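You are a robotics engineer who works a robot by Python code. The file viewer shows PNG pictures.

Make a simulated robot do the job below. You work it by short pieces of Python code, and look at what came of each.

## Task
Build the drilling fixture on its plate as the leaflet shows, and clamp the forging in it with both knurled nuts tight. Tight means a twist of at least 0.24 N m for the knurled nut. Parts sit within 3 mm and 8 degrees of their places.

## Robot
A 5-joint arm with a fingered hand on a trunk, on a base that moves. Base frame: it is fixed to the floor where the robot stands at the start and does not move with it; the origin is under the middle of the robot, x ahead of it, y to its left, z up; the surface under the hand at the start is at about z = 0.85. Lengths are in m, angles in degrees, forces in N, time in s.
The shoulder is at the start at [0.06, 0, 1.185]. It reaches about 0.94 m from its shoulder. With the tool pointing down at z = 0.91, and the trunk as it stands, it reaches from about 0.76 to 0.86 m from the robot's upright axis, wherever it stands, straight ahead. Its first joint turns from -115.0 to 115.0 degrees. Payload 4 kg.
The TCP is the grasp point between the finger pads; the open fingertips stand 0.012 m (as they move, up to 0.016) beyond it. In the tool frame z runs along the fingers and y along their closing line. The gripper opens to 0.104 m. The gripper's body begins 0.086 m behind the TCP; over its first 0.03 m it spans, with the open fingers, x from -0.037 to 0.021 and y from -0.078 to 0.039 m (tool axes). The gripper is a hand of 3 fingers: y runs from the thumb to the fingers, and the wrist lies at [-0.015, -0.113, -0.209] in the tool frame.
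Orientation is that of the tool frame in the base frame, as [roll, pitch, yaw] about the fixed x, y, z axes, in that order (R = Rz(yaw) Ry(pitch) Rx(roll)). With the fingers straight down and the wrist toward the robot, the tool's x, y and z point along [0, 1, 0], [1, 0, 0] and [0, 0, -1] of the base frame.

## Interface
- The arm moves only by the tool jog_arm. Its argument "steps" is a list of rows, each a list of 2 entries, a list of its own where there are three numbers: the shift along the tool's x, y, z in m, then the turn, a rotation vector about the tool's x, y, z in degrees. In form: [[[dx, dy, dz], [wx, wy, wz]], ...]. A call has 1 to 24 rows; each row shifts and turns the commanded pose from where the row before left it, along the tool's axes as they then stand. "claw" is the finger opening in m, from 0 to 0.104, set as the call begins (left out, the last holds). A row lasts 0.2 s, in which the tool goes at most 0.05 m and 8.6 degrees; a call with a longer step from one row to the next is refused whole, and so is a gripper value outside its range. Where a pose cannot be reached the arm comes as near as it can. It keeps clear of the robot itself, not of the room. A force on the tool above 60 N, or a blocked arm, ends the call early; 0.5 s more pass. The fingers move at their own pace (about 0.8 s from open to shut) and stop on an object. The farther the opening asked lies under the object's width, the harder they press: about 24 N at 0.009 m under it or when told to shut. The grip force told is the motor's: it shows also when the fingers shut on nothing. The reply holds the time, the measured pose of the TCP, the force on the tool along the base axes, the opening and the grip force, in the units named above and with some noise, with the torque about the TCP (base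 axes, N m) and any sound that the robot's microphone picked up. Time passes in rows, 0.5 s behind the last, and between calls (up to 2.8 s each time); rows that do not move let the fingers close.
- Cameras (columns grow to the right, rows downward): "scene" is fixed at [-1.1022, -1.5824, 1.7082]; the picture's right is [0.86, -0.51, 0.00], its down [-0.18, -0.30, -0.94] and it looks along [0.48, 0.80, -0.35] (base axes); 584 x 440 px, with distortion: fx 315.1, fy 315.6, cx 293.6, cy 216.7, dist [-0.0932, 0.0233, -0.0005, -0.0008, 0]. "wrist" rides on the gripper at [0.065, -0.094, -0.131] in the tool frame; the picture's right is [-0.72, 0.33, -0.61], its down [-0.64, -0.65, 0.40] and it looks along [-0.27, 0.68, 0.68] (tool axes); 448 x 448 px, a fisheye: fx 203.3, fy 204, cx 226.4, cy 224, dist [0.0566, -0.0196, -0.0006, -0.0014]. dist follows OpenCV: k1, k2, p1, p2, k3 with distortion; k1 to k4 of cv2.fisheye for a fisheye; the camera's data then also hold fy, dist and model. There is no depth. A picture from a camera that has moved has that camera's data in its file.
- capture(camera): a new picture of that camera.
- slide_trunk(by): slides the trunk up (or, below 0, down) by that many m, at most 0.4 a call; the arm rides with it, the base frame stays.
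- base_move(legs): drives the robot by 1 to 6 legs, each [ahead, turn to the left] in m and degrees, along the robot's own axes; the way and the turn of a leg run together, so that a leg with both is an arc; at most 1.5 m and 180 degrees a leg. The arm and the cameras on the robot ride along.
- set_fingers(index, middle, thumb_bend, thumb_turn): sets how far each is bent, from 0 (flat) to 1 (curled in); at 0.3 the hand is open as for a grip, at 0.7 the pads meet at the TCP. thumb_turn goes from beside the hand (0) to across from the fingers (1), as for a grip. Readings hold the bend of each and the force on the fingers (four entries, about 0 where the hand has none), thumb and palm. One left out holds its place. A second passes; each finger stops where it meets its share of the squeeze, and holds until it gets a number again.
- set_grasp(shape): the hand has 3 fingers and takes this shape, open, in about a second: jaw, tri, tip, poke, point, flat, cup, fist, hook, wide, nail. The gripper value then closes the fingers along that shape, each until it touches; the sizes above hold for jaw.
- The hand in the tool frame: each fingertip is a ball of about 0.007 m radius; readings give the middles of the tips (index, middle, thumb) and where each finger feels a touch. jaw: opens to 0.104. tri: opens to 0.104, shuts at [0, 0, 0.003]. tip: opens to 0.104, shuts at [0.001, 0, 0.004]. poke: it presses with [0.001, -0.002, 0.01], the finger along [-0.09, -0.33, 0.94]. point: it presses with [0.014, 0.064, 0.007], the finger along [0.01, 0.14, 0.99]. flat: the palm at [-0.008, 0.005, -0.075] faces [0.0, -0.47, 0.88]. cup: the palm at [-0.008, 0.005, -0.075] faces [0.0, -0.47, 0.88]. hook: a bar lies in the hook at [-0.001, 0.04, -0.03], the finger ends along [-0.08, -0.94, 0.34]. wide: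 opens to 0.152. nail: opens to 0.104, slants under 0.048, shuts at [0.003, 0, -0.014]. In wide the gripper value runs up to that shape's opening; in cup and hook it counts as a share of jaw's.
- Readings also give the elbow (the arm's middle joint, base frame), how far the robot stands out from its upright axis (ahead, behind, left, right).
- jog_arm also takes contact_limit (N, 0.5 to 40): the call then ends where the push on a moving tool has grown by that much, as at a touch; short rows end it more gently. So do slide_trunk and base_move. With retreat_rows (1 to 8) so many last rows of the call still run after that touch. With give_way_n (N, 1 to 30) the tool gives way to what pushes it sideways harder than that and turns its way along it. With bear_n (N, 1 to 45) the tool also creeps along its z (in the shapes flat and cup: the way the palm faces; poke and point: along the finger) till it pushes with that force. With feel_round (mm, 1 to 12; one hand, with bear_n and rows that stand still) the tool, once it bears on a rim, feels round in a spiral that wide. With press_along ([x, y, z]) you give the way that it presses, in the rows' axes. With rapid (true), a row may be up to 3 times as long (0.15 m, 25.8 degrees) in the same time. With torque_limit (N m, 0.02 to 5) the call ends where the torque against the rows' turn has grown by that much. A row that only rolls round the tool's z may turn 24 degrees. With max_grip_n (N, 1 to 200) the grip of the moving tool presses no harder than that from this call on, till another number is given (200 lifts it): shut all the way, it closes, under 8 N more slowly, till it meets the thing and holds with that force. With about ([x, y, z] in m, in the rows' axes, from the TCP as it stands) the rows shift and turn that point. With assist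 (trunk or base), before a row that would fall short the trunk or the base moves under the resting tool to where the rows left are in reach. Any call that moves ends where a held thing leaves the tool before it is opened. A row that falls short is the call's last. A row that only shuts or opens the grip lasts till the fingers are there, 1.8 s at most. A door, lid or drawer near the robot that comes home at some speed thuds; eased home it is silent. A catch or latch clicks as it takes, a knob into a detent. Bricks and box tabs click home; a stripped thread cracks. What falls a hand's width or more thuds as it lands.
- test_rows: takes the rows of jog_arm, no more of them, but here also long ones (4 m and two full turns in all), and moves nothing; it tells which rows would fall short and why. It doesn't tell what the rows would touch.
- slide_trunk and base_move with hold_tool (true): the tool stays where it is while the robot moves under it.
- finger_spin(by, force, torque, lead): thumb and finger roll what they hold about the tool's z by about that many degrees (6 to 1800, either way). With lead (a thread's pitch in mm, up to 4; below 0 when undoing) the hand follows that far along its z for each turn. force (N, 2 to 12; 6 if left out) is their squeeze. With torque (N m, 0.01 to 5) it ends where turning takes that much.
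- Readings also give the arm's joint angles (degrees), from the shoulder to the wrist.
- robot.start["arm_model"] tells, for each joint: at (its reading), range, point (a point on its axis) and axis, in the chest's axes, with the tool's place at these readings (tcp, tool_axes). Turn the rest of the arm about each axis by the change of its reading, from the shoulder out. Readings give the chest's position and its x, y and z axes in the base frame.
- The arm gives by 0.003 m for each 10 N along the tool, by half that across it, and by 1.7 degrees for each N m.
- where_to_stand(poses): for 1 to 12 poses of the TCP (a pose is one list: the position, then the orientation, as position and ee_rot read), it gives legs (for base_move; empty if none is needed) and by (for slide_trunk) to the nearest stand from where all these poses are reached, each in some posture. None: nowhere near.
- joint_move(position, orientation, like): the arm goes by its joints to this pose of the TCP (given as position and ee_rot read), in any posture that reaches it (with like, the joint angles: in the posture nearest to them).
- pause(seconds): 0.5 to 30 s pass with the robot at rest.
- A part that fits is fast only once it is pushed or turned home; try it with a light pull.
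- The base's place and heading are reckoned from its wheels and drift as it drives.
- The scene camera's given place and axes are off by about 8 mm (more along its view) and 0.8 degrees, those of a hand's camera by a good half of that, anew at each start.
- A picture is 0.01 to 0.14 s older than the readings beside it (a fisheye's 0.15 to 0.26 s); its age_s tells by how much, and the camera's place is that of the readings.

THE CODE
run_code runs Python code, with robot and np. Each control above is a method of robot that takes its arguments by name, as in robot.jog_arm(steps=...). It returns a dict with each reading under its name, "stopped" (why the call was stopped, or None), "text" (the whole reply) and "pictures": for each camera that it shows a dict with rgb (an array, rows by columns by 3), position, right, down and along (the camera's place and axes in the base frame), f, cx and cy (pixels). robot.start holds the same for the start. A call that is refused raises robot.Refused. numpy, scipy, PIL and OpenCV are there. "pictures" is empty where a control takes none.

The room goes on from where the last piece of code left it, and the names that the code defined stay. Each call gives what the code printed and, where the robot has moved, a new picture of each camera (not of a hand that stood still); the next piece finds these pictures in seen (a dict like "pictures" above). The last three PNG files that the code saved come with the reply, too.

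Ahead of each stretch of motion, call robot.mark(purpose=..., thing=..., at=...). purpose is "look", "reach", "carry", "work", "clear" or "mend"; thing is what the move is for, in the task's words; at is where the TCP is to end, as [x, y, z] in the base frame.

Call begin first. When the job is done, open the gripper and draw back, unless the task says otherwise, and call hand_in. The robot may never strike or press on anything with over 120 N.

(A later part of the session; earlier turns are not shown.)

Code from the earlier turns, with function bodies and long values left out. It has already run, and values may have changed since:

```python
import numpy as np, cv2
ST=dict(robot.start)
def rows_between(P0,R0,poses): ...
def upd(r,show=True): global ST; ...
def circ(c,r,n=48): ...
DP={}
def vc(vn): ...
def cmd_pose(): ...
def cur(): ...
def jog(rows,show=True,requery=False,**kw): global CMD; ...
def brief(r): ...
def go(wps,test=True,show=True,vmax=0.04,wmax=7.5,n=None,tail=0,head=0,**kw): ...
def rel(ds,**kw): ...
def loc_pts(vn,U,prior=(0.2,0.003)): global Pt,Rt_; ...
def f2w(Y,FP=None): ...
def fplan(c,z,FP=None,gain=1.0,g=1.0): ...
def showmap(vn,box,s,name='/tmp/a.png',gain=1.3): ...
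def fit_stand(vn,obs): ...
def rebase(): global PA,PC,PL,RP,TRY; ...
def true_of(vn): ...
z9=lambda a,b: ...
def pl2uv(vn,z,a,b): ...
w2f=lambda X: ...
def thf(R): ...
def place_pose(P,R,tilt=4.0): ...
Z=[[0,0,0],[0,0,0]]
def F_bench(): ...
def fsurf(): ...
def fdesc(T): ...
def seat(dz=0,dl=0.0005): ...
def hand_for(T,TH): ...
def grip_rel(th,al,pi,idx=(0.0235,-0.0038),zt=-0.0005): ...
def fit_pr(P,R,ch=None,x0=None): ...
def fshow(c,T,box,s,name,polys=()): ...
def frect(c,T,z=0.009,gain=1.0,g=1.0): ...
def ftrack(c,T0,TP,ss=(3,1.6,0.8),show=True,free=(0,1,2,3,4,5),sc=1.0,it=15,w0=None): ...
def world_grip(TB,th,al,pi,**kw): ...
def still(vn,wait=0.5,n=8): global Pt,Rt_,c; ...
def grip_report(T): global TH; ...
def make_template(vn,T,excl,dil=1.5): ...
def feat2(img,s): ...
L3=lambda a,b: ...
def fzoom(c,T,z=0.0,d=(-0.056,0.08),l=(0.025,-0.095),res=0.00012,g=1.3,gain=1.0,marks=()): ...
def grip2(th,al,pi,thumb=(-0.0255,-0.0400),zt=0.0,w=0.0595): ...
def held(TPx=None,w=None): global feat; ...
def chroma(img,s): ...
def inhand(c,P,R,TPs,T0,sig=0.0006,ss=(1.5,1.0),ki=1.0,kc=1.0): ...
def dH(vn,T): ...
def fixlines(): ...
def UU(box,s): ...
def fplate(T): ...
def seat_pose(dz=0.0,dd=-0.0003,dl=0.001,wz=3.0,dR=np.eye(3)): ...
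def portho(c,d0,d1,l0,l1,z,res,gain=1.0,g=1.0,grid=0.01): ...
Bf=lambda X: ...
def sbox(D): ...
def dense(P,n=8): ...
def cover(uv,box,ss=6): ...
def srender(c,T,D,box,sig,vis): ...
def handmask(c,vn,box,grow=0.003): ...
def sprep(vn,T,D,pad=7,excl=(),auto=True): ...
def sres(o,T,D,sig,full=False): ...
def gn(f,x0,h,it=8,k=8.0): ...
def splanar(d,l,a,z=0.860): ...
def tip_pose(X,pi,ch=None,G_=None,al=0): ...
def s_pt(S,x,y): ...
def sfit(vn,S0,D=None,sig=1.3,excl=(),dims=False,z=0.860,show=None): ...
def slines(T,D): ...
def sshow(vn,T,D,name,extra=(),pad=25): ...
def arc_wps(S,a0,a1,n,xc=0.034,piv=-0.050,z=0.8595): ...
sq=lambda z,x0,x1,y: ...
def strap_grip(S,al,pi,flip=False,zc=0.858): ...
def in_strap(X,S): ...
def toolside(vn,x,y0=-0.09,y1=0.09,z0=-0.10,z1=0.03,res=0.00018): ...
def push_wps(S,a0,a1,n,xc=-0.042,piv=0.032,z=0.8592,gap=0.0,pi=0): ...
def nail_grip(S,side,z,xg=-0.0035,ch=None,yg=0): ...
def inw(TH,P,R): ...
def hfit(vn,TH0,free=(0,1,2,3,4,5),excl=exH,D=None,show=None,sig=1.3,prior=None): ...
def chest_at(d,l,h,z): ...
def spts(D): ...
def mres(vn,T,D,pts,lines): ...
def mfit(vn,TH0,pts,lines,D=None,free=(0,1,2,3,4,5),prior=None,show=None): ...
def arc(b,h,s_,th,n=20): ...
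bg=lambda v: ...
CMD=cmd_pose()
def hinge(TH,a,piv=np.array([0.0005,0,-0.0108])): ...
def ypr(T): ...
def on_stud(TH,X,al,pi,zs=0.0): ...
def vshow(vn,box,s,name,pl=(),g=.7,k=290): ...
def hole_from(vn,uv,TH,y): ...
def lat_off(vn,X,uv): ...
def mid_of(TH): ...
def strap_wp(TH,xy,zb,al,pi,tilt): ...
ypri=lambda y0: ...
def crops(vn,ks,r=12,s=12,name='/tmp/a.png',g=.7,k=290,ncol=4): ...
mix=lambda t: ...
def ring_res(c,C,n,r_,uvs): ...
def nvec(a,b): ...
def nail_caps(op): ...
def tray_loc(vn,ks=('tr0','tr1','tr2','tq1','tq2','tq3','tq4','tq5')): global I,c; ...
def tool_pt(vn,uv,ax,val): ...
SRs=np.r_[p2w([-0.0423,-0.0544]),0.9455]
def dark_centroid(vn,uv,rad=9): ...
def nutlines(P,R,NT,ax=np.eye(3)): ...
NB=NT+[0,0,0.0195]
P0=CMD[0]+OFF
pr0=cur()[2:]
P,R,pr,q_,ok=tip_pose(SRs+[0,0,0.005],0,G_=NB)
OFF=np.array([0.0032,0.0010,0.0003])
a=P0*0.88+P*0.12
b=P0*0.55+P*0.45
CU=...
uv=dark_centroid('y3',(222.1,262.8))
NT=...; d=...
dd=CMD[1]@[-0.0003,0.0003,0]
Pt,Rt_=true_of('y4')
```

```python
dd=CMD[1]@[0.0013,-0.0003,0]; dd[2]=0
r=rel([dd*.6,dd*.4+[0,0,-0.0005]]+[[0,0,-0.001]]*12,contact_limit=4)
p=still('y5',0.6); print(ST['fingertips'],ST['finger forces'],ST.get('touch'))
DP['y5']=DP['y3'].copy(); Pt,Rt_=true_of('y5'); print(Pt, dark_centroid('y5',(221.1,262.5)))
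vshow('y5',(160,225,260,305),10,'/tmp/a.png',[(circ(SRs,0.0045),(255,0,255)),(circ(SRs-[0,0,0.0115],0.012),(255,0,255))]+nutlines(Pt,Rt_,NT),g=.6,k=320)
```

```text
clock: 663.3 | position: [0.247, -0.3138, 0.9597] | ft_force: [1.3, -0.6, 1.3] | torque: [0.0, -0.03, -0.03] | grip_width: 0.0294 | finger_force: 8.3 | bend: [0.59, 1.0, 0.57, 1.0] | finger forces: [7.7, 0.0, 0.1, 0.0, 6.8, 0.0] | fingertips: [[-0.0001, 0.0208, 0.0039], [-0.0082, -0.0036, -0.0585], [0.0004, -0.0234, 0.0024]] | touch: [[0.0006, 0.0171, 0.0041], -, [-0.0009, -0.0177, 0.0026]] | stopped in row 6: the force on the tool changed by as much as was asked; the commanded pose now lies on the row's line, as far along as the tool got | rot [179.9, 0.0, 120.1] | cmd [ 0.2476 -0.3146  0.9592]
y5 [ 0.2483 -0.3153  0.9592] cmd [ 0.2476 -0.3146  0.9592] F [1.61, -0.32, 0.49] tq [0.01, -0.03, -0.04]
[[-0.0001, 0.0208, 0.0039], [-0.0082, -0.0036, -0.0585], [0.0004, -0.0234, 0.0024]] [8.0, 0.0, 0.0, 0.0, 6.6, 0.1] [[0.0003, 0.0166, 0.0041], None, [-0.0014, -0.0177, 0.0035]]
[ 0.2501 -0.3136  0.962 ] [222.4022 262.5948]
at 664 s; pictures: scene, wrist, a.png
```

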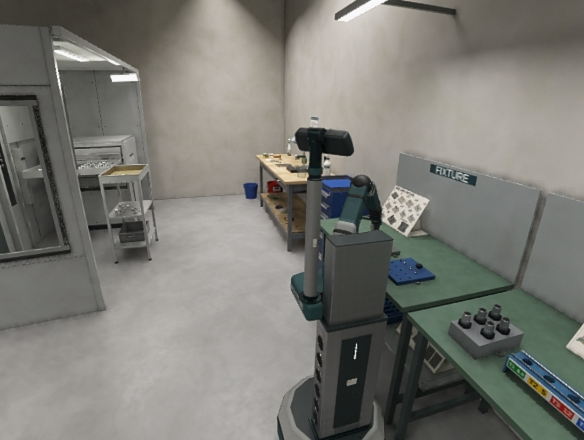

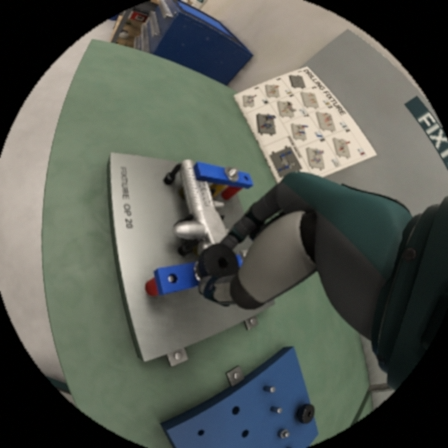

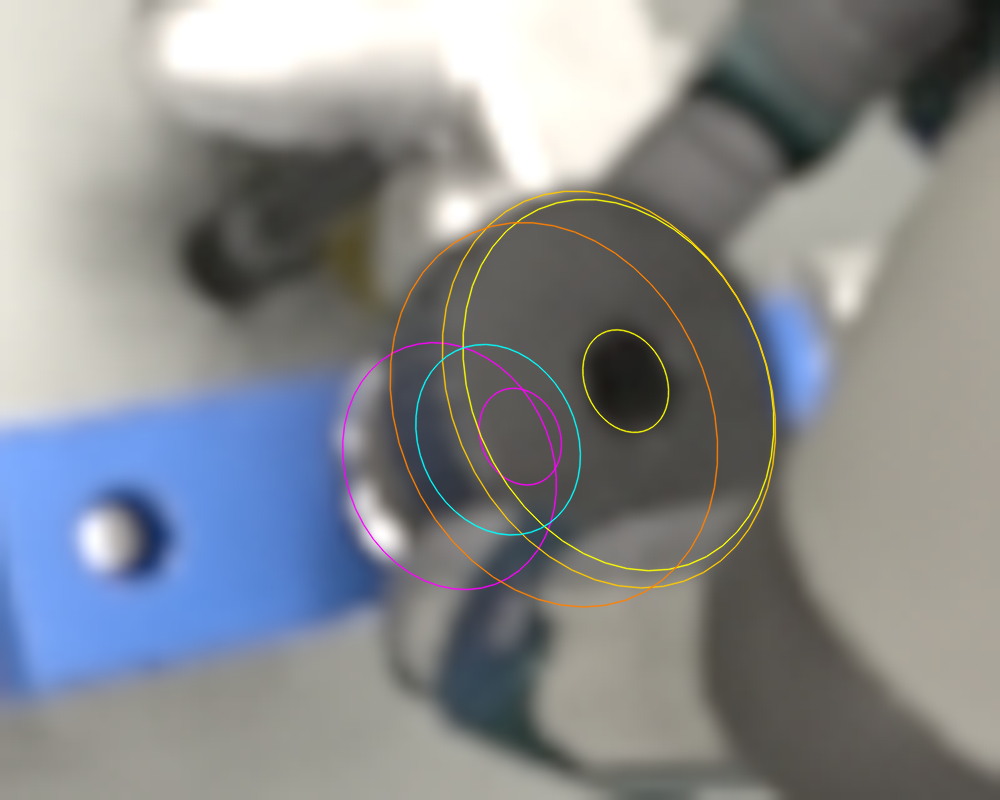

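```python
robot.mark(purpose='work',thing='knurled nut',at=[float(x) for x in CMD[0]-[0,0,0.008]])
r=rel([[0.0004,-0.0002,-0.0003],[0,0,0],[0,0,0]])
r=upd(robot.finger_spin(by=180,force=6,torque=0.1,lead=1.5),False); print(r['text']); CMD=cmd_pose()
p=still('y6',0); DP['y6']=DP['y3'].copy(); Pt,Rt_=true_of('y6'); print(Pt, dark_centroid('y6',(221.1,262.5)))
vshow('y6',(160,225,260,305),10,'/tmp/a.png',[(circ(SRs,0.0045),(255,0,255)),(circ(SRs-[0,0,0.0115],0.012),(255,0,255))]+nutlines(Pt,Rt_,NT),g=.6,k=320)
```

```text
clock: 664.5 | position: [0.2471, -0.3141, 0.9597] | ft_force: [0.5, 1.1, 0.1] | mean force: [1.09, 1.93, 0.44] | torque: [0.01, -0.03, -0.04] | grip_width: 0.0296 | finger_force: 8.3 | bend: [0.58, 1.0, 0.57, 1.0] | finger forces: [7.7, 0.0, 0.0, 0.1, 6.9, 0.1] | fingertips: [[-0.0001, 0.0208, 0.0039], [-0.0082, -0.0036, -0.0585], [0.0004, -0.0234, 0.0024]] | touch: [[0.0004, 0.0172, 0.004], -, [-0.0009, -0.0183, 0.0032]] | rot [180.0, 0.1, 120.1] | cmd [ 0.248  -0.3148  0.9589]
clock: 677.2
position: [0.2487, -0.3153, 0.9594]
ee_rot: [180.0, 0.1, 120.1]
ft_force: [0.5, -0.2, -0.1]
torque: [0.0, 0.0, -0.05]
grip_width: 0.0343
finger_force: 0.1
shape: tip
bend: [0.57, 0.96, 0.59, 1.0]
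finger forces: [0.0, 0.0, 0.1, 0.0, 0.1, 0.1]
fingertips: [[0.0091, 0.0243, 0.0045], [-0.009, -0.0025, -0.0512], [-0.0103, -0.0254, 0.0027]]
joint angles: [46.1, 33.2, 0.0, 97.3, 0.0, 12.3, 0.1]
elbow: [-0.0971, -0.5318, 1.3689]
trunk travel left (down, up): [-0.619, 0.371]
robot x, y, heading: [-0.2984, -0.703, 76.2]
stands out: [0.552, 0.286, 0.326, 0.485]
chest position: [-0.3002, -0.6997, 1.1055]
chest axes: [[0.2371, 0.9715, -0.0001], [-0.9715, 0.2371, 0.0001], [0.0001, 0.0001, 1.0]]
fingers rolled: 181.0
strokes: 6
y6 [ 0.2481 -0.3148  0.9583] cmd [ 0.2479 -0.3146  0.9582] F [1.09, 1.93, 0.44] tq [0.0, 0.0, -0.05]
[ 0.2499 -0.3132  0.961 ] [222.0828 262.129 ]
at 677 s; pictures: scene, wrist, a.png
```

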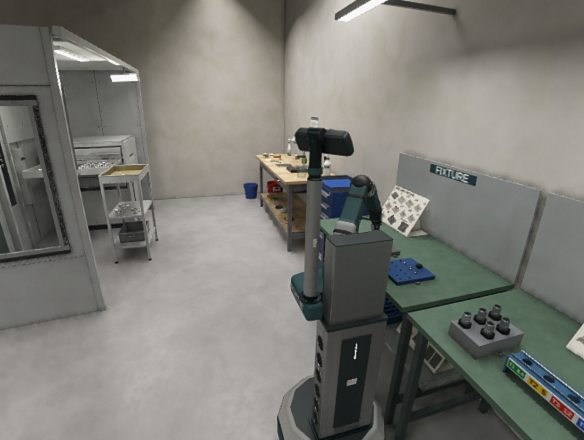

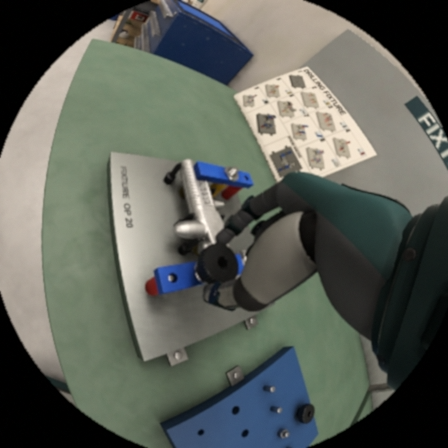

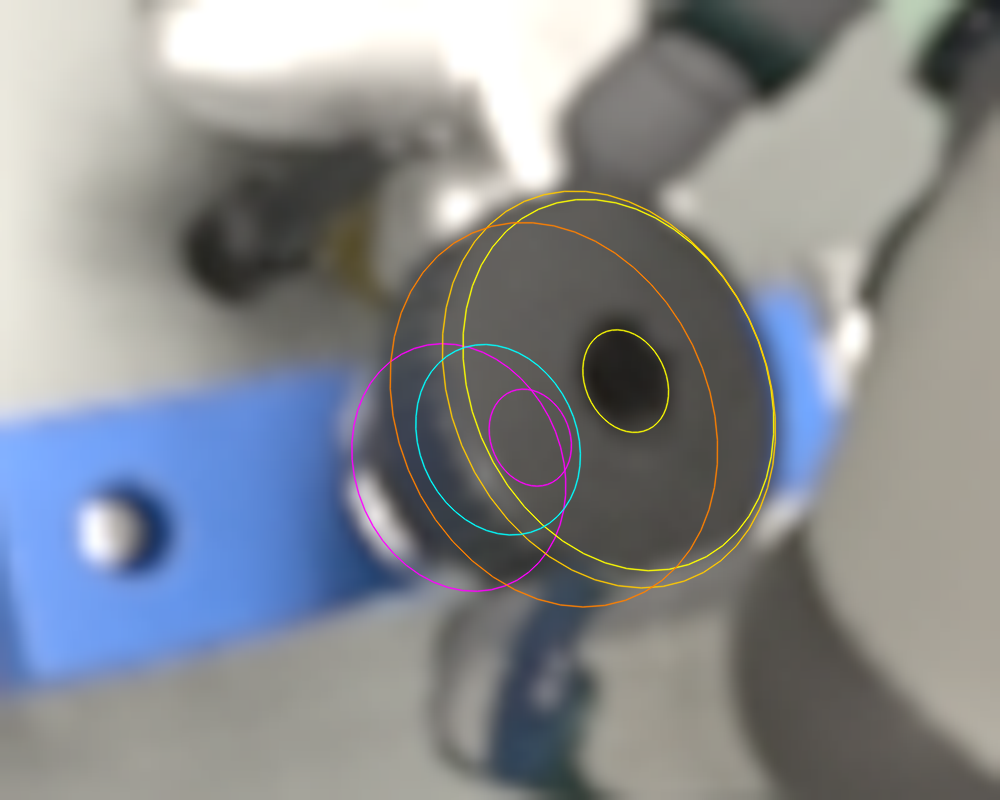

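```python
def warp_shift(v0,v1,box):
    a=vc(v0)['rgbf'].mean(2).astype(np.float32); b=vc(v1)['rgbf'].mean(2).astype(np.float32); m=np.zeros(a.shape,np.uint8); m[box[1]:box[3],box[0]:box[2]]=1
    return cv2.findTransformECC(a,b,np.eye(2,3,dtype=np.float32),cv2.MOTION_TRANSLATION,(3,100,1e-6),m,1)[1][:,2]
print(tool_pt('y6',dark_centroid('y6',(222,262.3)),1,-0.0004))
dd=CMD[1]@[-0.0015,0,0]; dd[2]=0
r=rel([dd*.6,dd*.4])
r=upd(robot.finger_spin(by=720,force=6,torque=0.1,lead=1.5),False); brief(r); CMD=cmd_pose()
p=still('y7',0); DP['y7']=DP['y3'].copy(); Pt,Rt_=true_of('y7'); print(Pt, dark_centroid('y7',(221.1,262.5)))
vshow('y7',(160,225,260,305),10,'/tmp/a.png',[(circ(SRs,0.0045),(255,0,255)),(circ(SRs-[0,0,0.0115],0.012),(255,0,255))]+nutlines(Pt,Rt_,NT),g=.6,k=320)
```

```text
[-0.0016 -0.0004 -0.0017]
clock: 678.1 | position: [0.2482, -0.3155, 0.9589] | ft_force: [0.4, -0.4, 0.2] | torque: [-0.01, 0.02, 0.0] | grip_width: 0.0382 | finger_force: 0.1 | bend: [0.54, 0.93, 0.55, 1.0] | finger forces: [0.0, 0.1, 0.0, 0.0, 0.0, 0.1] | fingertips: [[-0.0002, 0.0266, 0.0035], [-0.0088, -0.0034, -0.0469], [-0.0001, -0.0271, 0.0027]] | rot [180.0, 0.1, 120.1] | cmd [ 0.2487 -0.3159  0.9582]
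clock: 716.1 | position: [0.2495, -0.3158, 0.9577] | ft_force: [-0.8, 0.2, -0.3] | mean force: [0.36, 0.3, 0.0] | torque: [0.02, -0.01, 0.0] | grip_width: 0.0391 | finger_force: 0.1 | bend: [0.55, 0.95, 0.56, 1.0] | finger forces: [0.0, 0.1, 0.0, 0.0, 0.0, 0.0] | fingertips: [[0.0064, 0.0261, 0.0037], [-0.0093, -0.0034, -0.0518], [-0.006, -0.0265, 0.0024]] | fingers rolled: 717.0 | strokes: 18 | rot [180.0, 0.1, 120.1] | cmd [ 0.2487 -0.3159  0.9582]
y7 [ 0.2485 -0.316   0.9553] cmd [ 0.2487 -0.3158  0.9546] F [0.36, 0.3, 0.0] tq [0.02, -0.01, 0.0]
[ 0.2504 -0.3143  0.9581] [219.8397 262.0619]
at 716 s; pictures: scene, wrist, a.png
```

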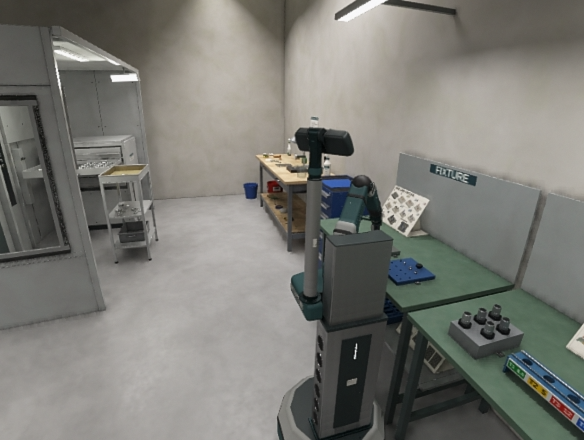

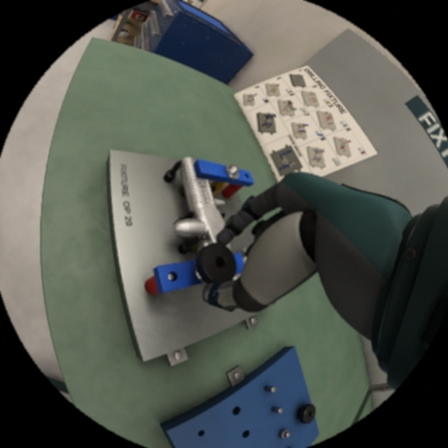

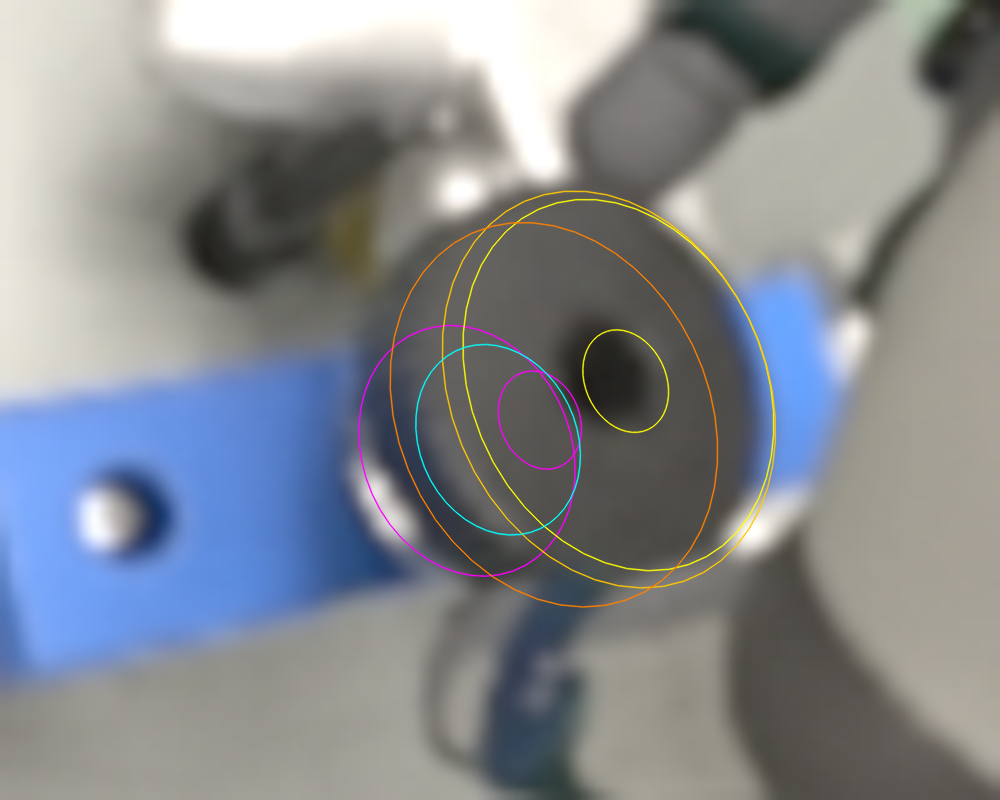

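```python
r=rel([[0,0,-0.001]])
r=upd(robot.finger_spin(by=1080,force=7,torque=0.12,lead=2.0),False); brief(r); print([k for k in r if k not in('pictures',)][-6:], r['stopped']); CMD=cmd_pose()
p=still('y8',0); DP['y8']=DP['y3'].copy(); Pt,Rt_=true_of('y8'); print(Pt, dark_centroid('y8',(220,262.3)))
vshow('y8',(160,225,260,305),10,'/tmp/a.png',[(circ(SRs,0.0045),(255,0,255)),(circ(SRs-[0,0,0.0115],0.012),(255,0,255))]+nutlines(Pt,Rt_,NT),g=.6,k=320)
```

```text
clock: 716.6 | position: [0.2479, -0.3161, 0.9543] | ft_force: [-0.2, 0.6, -0.1] | torque: [0.0, 0.01, -0.01] | grip_width: 0.039 | finger_force: 0.1 | bend: [0.54, 0.93, 0.54, 1.0] | finger forces: [0.0, 0.1, 0.0, 0.0, 0.1, 0.0] | fingertips: [[0.0002, 0.0264, 0.004], [-0.009, -0.0037, -0.0471], [-0.0007, -0.0265, 0.0027]] | rot [180.0, 0.1, 120.1] | cmd [ 0.2487 -0.3158  0.9536]
clock: 733.3 | position: [0.2485, -0.3165, 0.9542] | ft_force: [0.0, 0.1, 0.6] | mean force: [0.22, -0.05, 0.03] | torque: [0.01, 0.03, -0.03] | grip_width: 0.0382 | finger_force: 0.0 | bend: [0.54, 0.95, 0.53, 1.0] | finger forces: [0.1, 0.0, 0.0, 0.0, 0.0, 0.0] | fingertips: [[-0.0001, 0.0266, 0.0044], [-0.0071, -0.0039, -0.0508], [0.001, -0.0286, 0.0032]] | fingers rolled: 258.0 | strokes: 7 | stopped: the twist at the wrist rose to the torque asked for | rot [179.9, 0.1, 120.0] | cmd [ 0.2487 -0.3158  0.9536]
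['robot x, y, heading', 'stands out', 'chest position', 'chest axes', 'fingers rolled', 'strokes'] the twist at the wrist rose to the torque asked for
y8 [ 0.2498 -0.3159  0.9543] cmd [ 0.2488 -0.3159  0.9533] F [0.22, -0.05, 0.03] tq [0.01, 0.03, -0.03]
[ 0.2516 -0.3142  0.9571] [220.7603 261.9208]
at 733 s; pictures: scene, wrist, a.png
```

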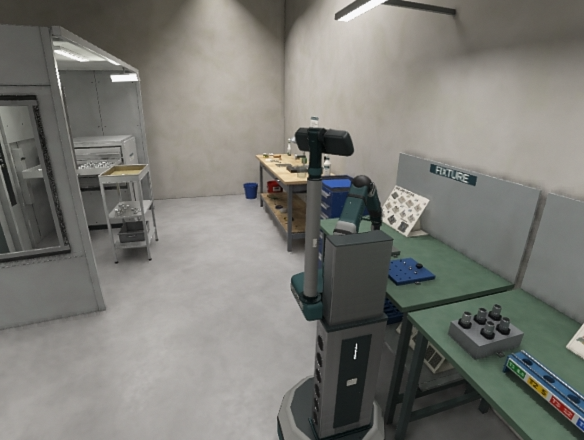

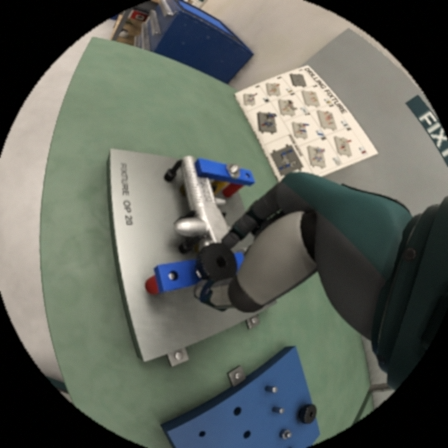

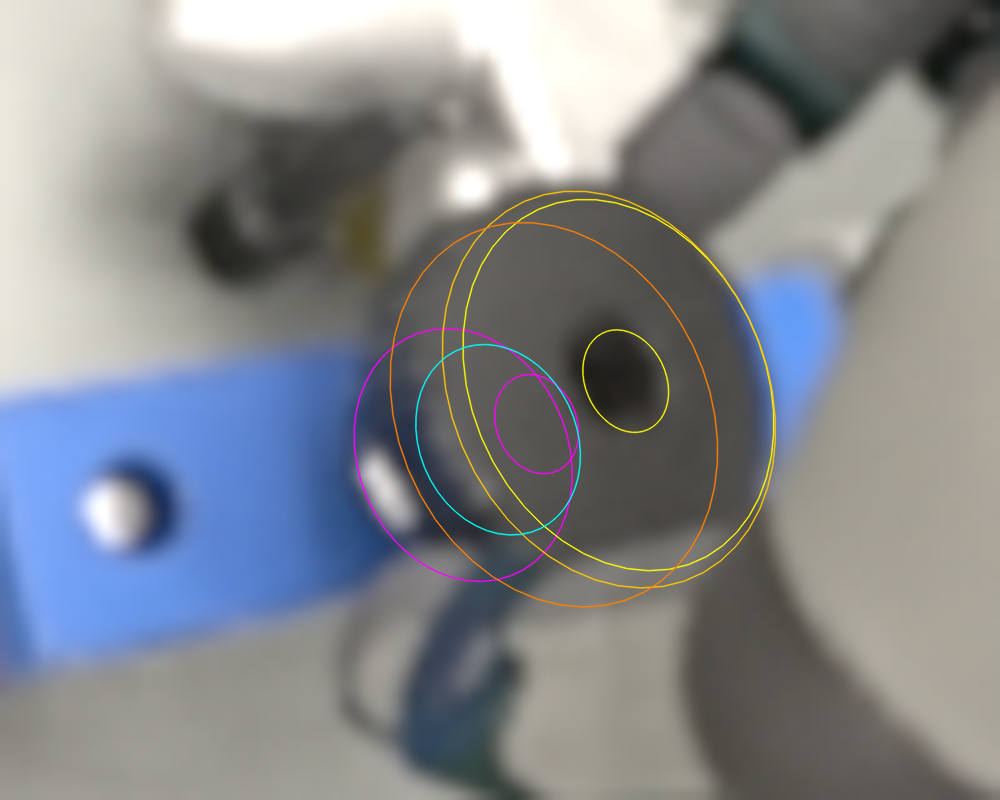

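```python
r=upd(robot.finger_spin(by=240,force=12,torque=0.32,lead=2.0),False); print(r['text']); CMD=cmd_pose()
p=still('y9',0); DP['y9']=DP['y3'].copy(); Pt,Rt_=true_of('y9'); print(Pt, dark_centroid('y9',(220,262.3)))
vshow('y9',(160,225,260,305),10,'/tmp/a.png',[(circ(SRs,0.0045),(255,0,255)),(circ(SRs-[0,0,0.0115],0.012),(255,0,255))]+nutlines(Pt,Rt_,NT),g=.6,k=320)
```

```text
clock: 746.1
position: [0.2487, -0.3153, 0.9539]
ee_rot: [180.0, 0.0, 120.1]
ft_force: [0.1, -0.2, 0.2]
mean force: [0.63, 0.31, -0.02]
torque: [-0.02, 0.03, 0.04]
grip_width: 0.0304
finger_force: 9.3
shape: tip
bend: [0.59, 1.0, 0.58, 1.0]
finger forces: [8.3, 0.0, 0.0, 0.1, 7.8, 0.0]
fingertips: [[-0.0002, 0.0208, 0.0042], [-0.0086, -0.0016, -0.0579], [-0.0006, -0.0252, 0.0027]]
touch: [[-0.0009, 0.0165, 0.0045], -, [0.0003, -0.0206, 0.003]]
joint angles: [46.2, 33.8, 0.0, 97.2, 0.0, 11.9, -0.1]
elbow: [-0.0954, -0.5312, 1.3673]
trunk travel left (down, up): [-0.619, 0.371]
robot x, y, heading: [-0.2984, -0.703, 76.2]
stands out: [0.546, 0.286, 0.326, 0.487]
chest position: [-0.3001, -0.6997, 1.1055]
chest axes: [[0.2373, 0.9714, -0.0001], [-0.9714, 0.2373, 0.0001], [0.0001, 0.0001, 1.0]]
fingers rolled: 48.0
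strokes: 2
stopped: the wrist has no room to roll
y9 [ 0.2501 -0.3158  0.9536] cmd [ 0.2491 -0.3155  0.9532] F [0.63, 0.31, -0.02] tq [-0.02, 0.03, 0.04]
[ 0.2519 -0.3141  0.9564] [221.2683 262.6731]
at 746 s; pictures: scene, wrist, a.png
```

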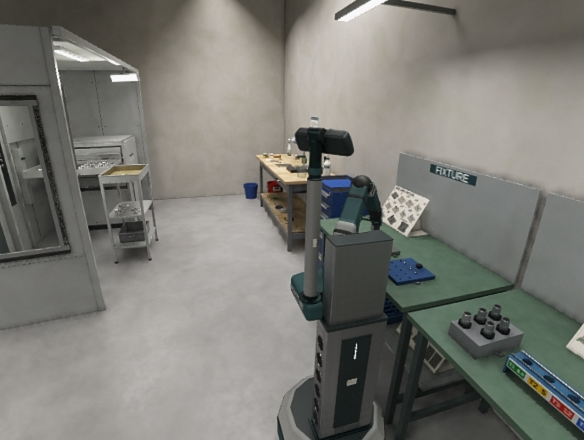

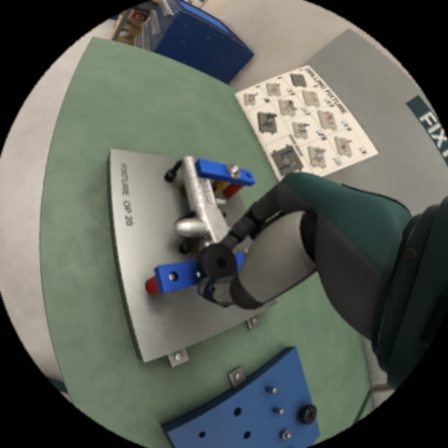

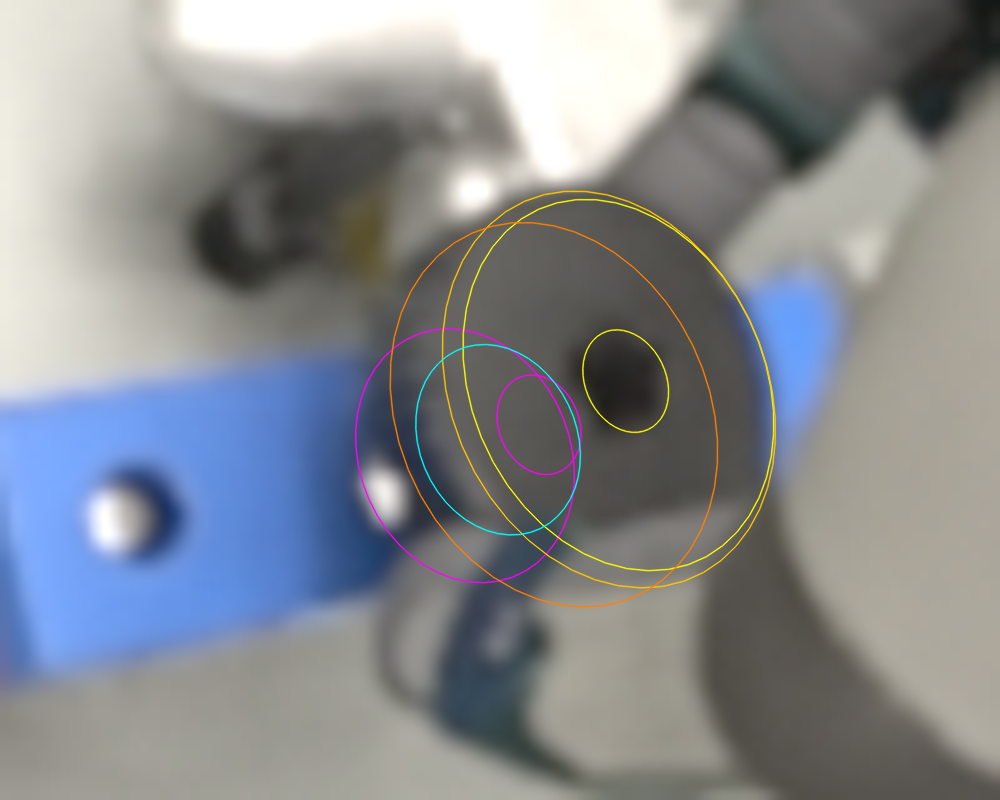

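```python
GN=np.array([-0.0003,-0.0012,0.0035]); XN=CMD[0]+CMD[1]@GN
def heading(R): return np.degrees(np.arctan2(R[1,1],R[0,1]))
def twist_to(als,tail=3,X=None,**kw):
    X=XN if X is None else X
    poses=[tip_pose(X,0,G_=GN,al=a)[:2] for a in als]
    r=jog(rows_between(CMD[0],CMD[1],poses)+[Z]*tail,show=False,**kw)
    print('lean',round(-ST['ee_rot'][1],1),'heading',round(heading(CMD[1]),1),'torque',r['torque'],'F',r.get('mean force',r['ft_force']),'grip',r['finger_force'],r['finger forces'],'tips',r['fingertips'][0],r['fingertips'][2],'touch',r.get('touch'),r['stopped'],[l for l in r['text'].split('\n') if 'sound' in l or 'heard' in l])
    return r
r=twist_to([0,0,0],tail=1,claw=0.0,max_grip_n=20)
r=twist_to(np.linspace(1.5,7.5,5))
```

```text
lean -0.1 heading 30.0 torque [0.07, -0.07, 0.14] F [0.88, 1.28, 0.12] grip 20.1 [21.3, 0.0, 0.0, 0.0, 18.1, 0.0] tips [-0.0006, 0.0206, 0.0045] [-0.0016, -0.0234, 0.0023] touch [[-0.0009, 0.0172, 0.0038], None, [0.0, -0.0196, 0.0028]] None []
lean 7.4 heading 19.4 torque [-0.03, -0.03, 0.01] F [1.27, -2.33, 0.52] grip 19.8 [19.2, 0.0, 0.0, 0.0, 19.5, 0.0] tips [0.0016, 0.0197, 0.0039] [-0.0017, -0.0238, 0.0029] touch [[0.0016, 0.0159, 0.0045], None, [-0.0014, -0.0196, 0.003]] None []
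at 749 s; pictures: scene, wrist
```

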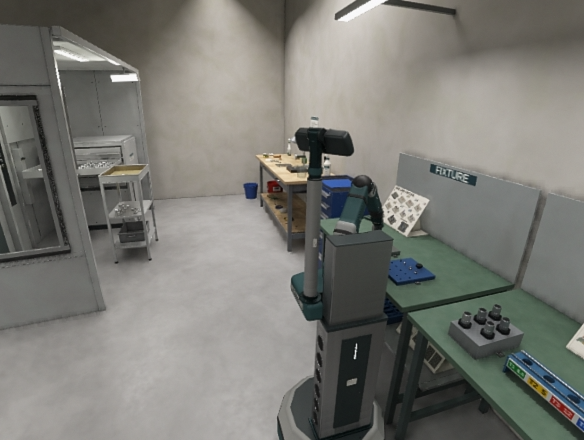

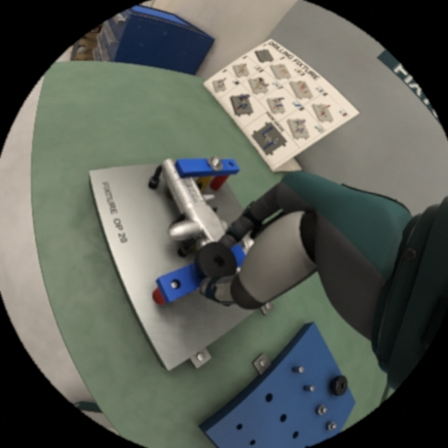

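```python
r=twist_to(np.linspace(9.5,25.5,9),tail=0,torque_limit=0.24)
print(r['text'])
for i in range(3):
    r=upd(robot.pause(seconds=0.5),False); print(r['torque'],r['mean force'],r['fingertips'][0],r['fingertips'][2])
p=still('y10',0); vshow('y10',(160,215,270,315),9,'/tmp/a.png',g=.5,k=340)
```

```text
lean 25.5 heading -1.6 torque [0.02, -0.14, 0.15] F [1.7, 7.0, 1.0] grip 20.2 [19.7, 0.1, 0.0, 0.0, 16.6, 0.0] tips [0.0034, 0.0193, 0.0038] [0.0077, -0.0218, 0.0036] touch [[0.0018, 0.0153, 0.0039], None, [0.0072, -0.0173, 0.0022]] None []
clock: 752.8
position: [0.2496, -0.3147, 0.9525]
ee_rot: [179.7, -25.5, 88.9]
ft_force: [1.7, 7.0, 1.0]
torque: [0.02, -0.14, 0.15]
grip_width: 0.0266
finger_force: 20.2
shape: tip
bend: [0.61, 1.0, 0.59, 0.97]
finger forces: [19.7, 0.1, 0.0, 0.0, 16.6, 0.0]
fingertips: [[0.0034, 0.0193, 0.0038], [-0.0091, -0.0015, -0.0596], [0.0077, -0.0218, 0.0036]]
touch: [[0.0018, 0.0153, 0.0039], -, [0.0072, -0.0173, 0.0022]]
joint angles: [48.0, 31.9, 0.0, 106.5, 0.0, -2.6, 38.2]
elbow: [-0.0999, -0.5402, 1.372]
joints allow a turn about the tool's z of: [0.0, 0.0]
trunk travel left (down, up): [-0.619, 0.371]
robot x, y, heading: [-0.2984, -0.7029, 76.2]
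stands out: [0.523, 0.286, 0.326, 0.495]
chest position: [-0.2996, -0.6989, 1.1056]
chest axes: [[0.2367, 0.9716, -0.0008], [-0.9716, 0.2367, 0.0001], [0.0003, 0.0007, 1.0]]
[0.0, -0.09, 0.1] [1.69, 7.3, 0.35] [0.0034, 0.0193, 0.0038] [0.0077, -0.0218, 0.0036]
[0.02, -0.05, 0.11] [1.57, 8.84, 0.76] [0.0034, 0.0193, 0.0038] [0.007, -0.0218, 0.0027]
[0.01, -0.05, 0.05] [1.1, 9.46, 0.82] [0.0034, 0.0193, 0.0038] [0.007, -0.0218, 0.0027]
y10 [ 0.25   -0.3153  0.95  ] cmd [ 0.2494 -0.3176  0.953 ] F [1.1, 9.46, 0.82] tq [0.01, -0.05, 0.05]
at 754 s; pictures: scene, wrist, a.png
```

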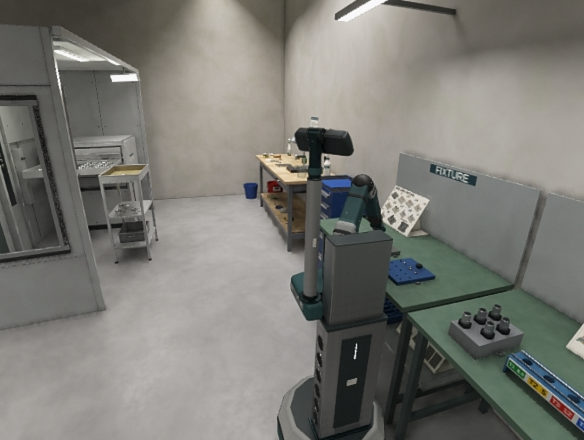

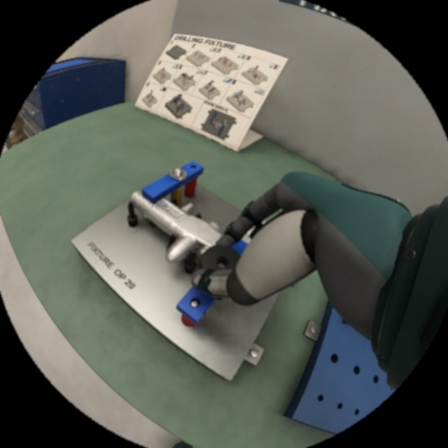

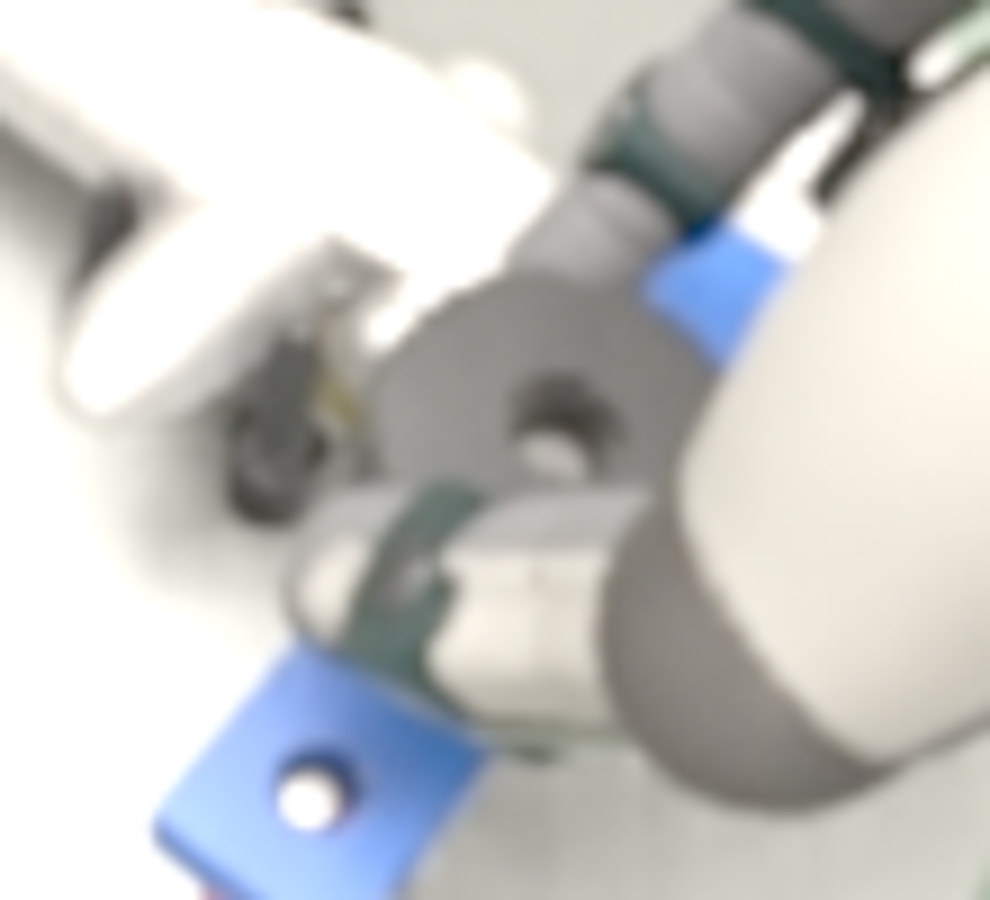

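```python
print(tool_pt('y10',UU((160,215,270,315),9)(566,424),1,-0.0008), CMD[1].T@(XN+[0,0,0.0047]-CMD[0]))
r=twist_to([25.5,25.5,24,20,15,10,5,1.5,0],tail=2,claw=0.042,max_grip_n=200)
p=still('y11',0); DP['y11']=DP['y3'].copy(); Pt,Rt_=true_of('y11'); uv=dark_centroid('y11',(220,262.3)); print(Pt,uv,tool_pt('y11',uv,1,-0.0006))
vshow('y11',(160,225,260,305),10,'/tmp/a.png',g=.5,k=340)
```

```text
[-0.0011 -0.0008 -0.0031] [ 0.0017 -0.0012 -0.0007]
lean -0.0 heading 29.9 torque [-0.03, -0.02, -0.01] F [-0.11, 0.04, -0.01] grip 0.1 [0.1, 0.0, 0.1, 0.1, 0.0, 0.0] tips [-0.0002, 0.0278, 0.0042] [-0.0004, -0.0296, 0.0033] touch None None []
y11 [ 0.2486 -0.3153  0.9514] cmd [ 0.2491 -0.3155  0.9532] F [-0.11, 0.04, -0.01] tq [-0.03, -0.02, -0.01]
[ 0.2505 -0.3137  0.9541] [221.9093 260.7258] [-0.0001 -0.0006 -0.0034]
at 758 s; pictures: scene, wrist, a.png
```

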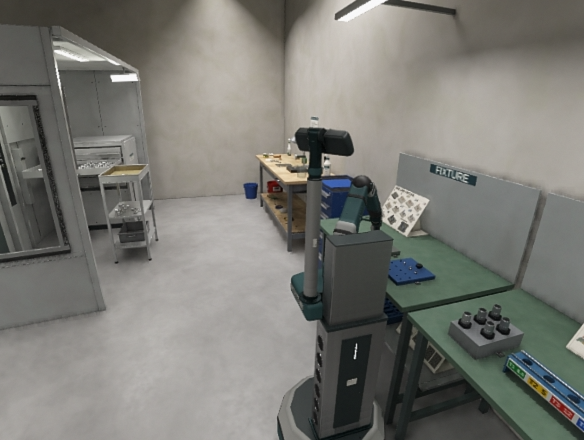

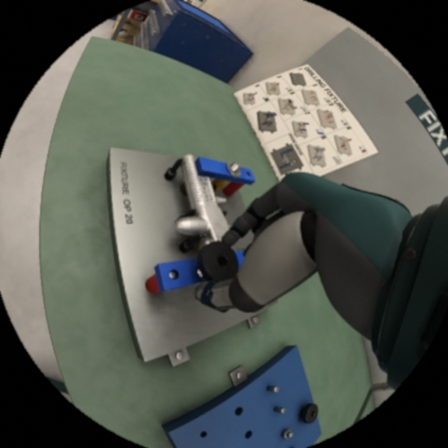

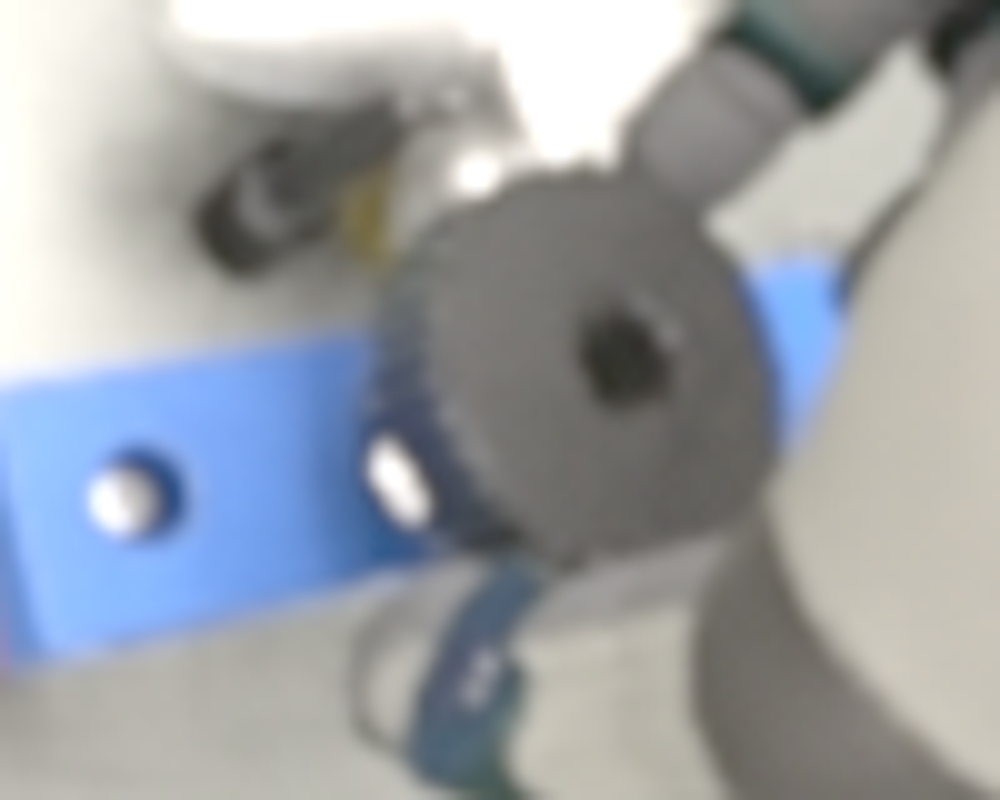

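```python
r=rel([[0,0,0.001],[0,0,0.0008]])
r=upd(robot.finger_spin(by=200,force=12,torque=0.28,lead=2.0),False); print(r['text']); CMD=cmd_pose()
p=still('y12',0); DP['y12']=DP['y3'].copy(); Pt,Rt_=true_of('y12'); uv=dark_centroid('y12',(221,262)); print(Pt,uv,tool_pt('y12',uv,1,-0.0006))
vshow('y12',(160,225,260,305),10,'/tmp/a.png',g=.5,k=340)
```

```text
clock: 759.0 | position: [0.2494, -0.3158, 0.954] | ft_force: [-1.3, -0.2, 0.1] | torque: [0.01, -0.02, -0.01] | grip_width: 0.0434 | finger_force: 0.2 | bend: [0.54, 0.93, 0.53, 1.0] | finger forces: [0.0, 0.0, 0.0, 0.0, 0.1, 0.1] | fingertips: [[-0.0002, 0.0278, 0.0042], [-0.0086, -0.0033, -0.0484], [-0.0004, -0.0296, 0.0033]] | rot [179.8, 0.0, 119.9] | cmd [ 0.2491 -0.3155  0.955 ]
clock: 772.1
position: [0.2495, -0.3163, 0.9543]
ee_rot: [-179.7, 0.1, 120.1]
ft_force: [-0.5, 1.3, -0.1]
mean force: [-0.07, 0.19, -0.02]
torque: [-0.01, -0.02, -0.01]
grip_width: 0.0295
finger_force: 12.1
shape: tip
bend: [0.59, 1.0, 0.58, 1.0]
finger forces: [11.1, 0.0, 0.0, 0.0, 11.1, 0.0]
fingertips: [[-0.0002, 0.0208, 0.004], [-0.0078, -0.0027, -0.0586], [0.0007, -0.0239, 0.003]]
touch: [[0.0002, 0.0162, 0.0039], -, [0.0004, -0.0188, 0.0033]]
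joint angles: [46.2, 33.8, 0.0, 97.0, 0.0, 12.5, -0.1]
elbow: [-0.0926, -0.5332, 1.3649]
trunk travel left (down, up): [-0.619, 0.371]
robot x, y, heading: [-0.2984, -0.703, 76.2]
stands out: [0.546, 0.286, 0.326, 0.487]
chest position: [-0.2994, -0.7001, 1.107]
chest axes: [[0.2373, 0.9714, -0.0001], [-0.9714, 0.2373, 0.0], [0.0001, 0.0001, 1.0]]
fingers rolled: 47.0
strokes: 2
stopped: the wrist has no room to roll
y12 [ 0.2495 -0.3164  0.9553] cmd [ 0.2488 -0.3158  0.955 ] F [-0.07, 0.19, -0.02] tq [-0.01, -0.02, -0.01]
[ 0.2513 -0.3148  0.9581] [220.7262 262.439 ] [-0.0012 -0.0006 -0.0004]
at 772 s; pictures: scene, wrist, a.png
```

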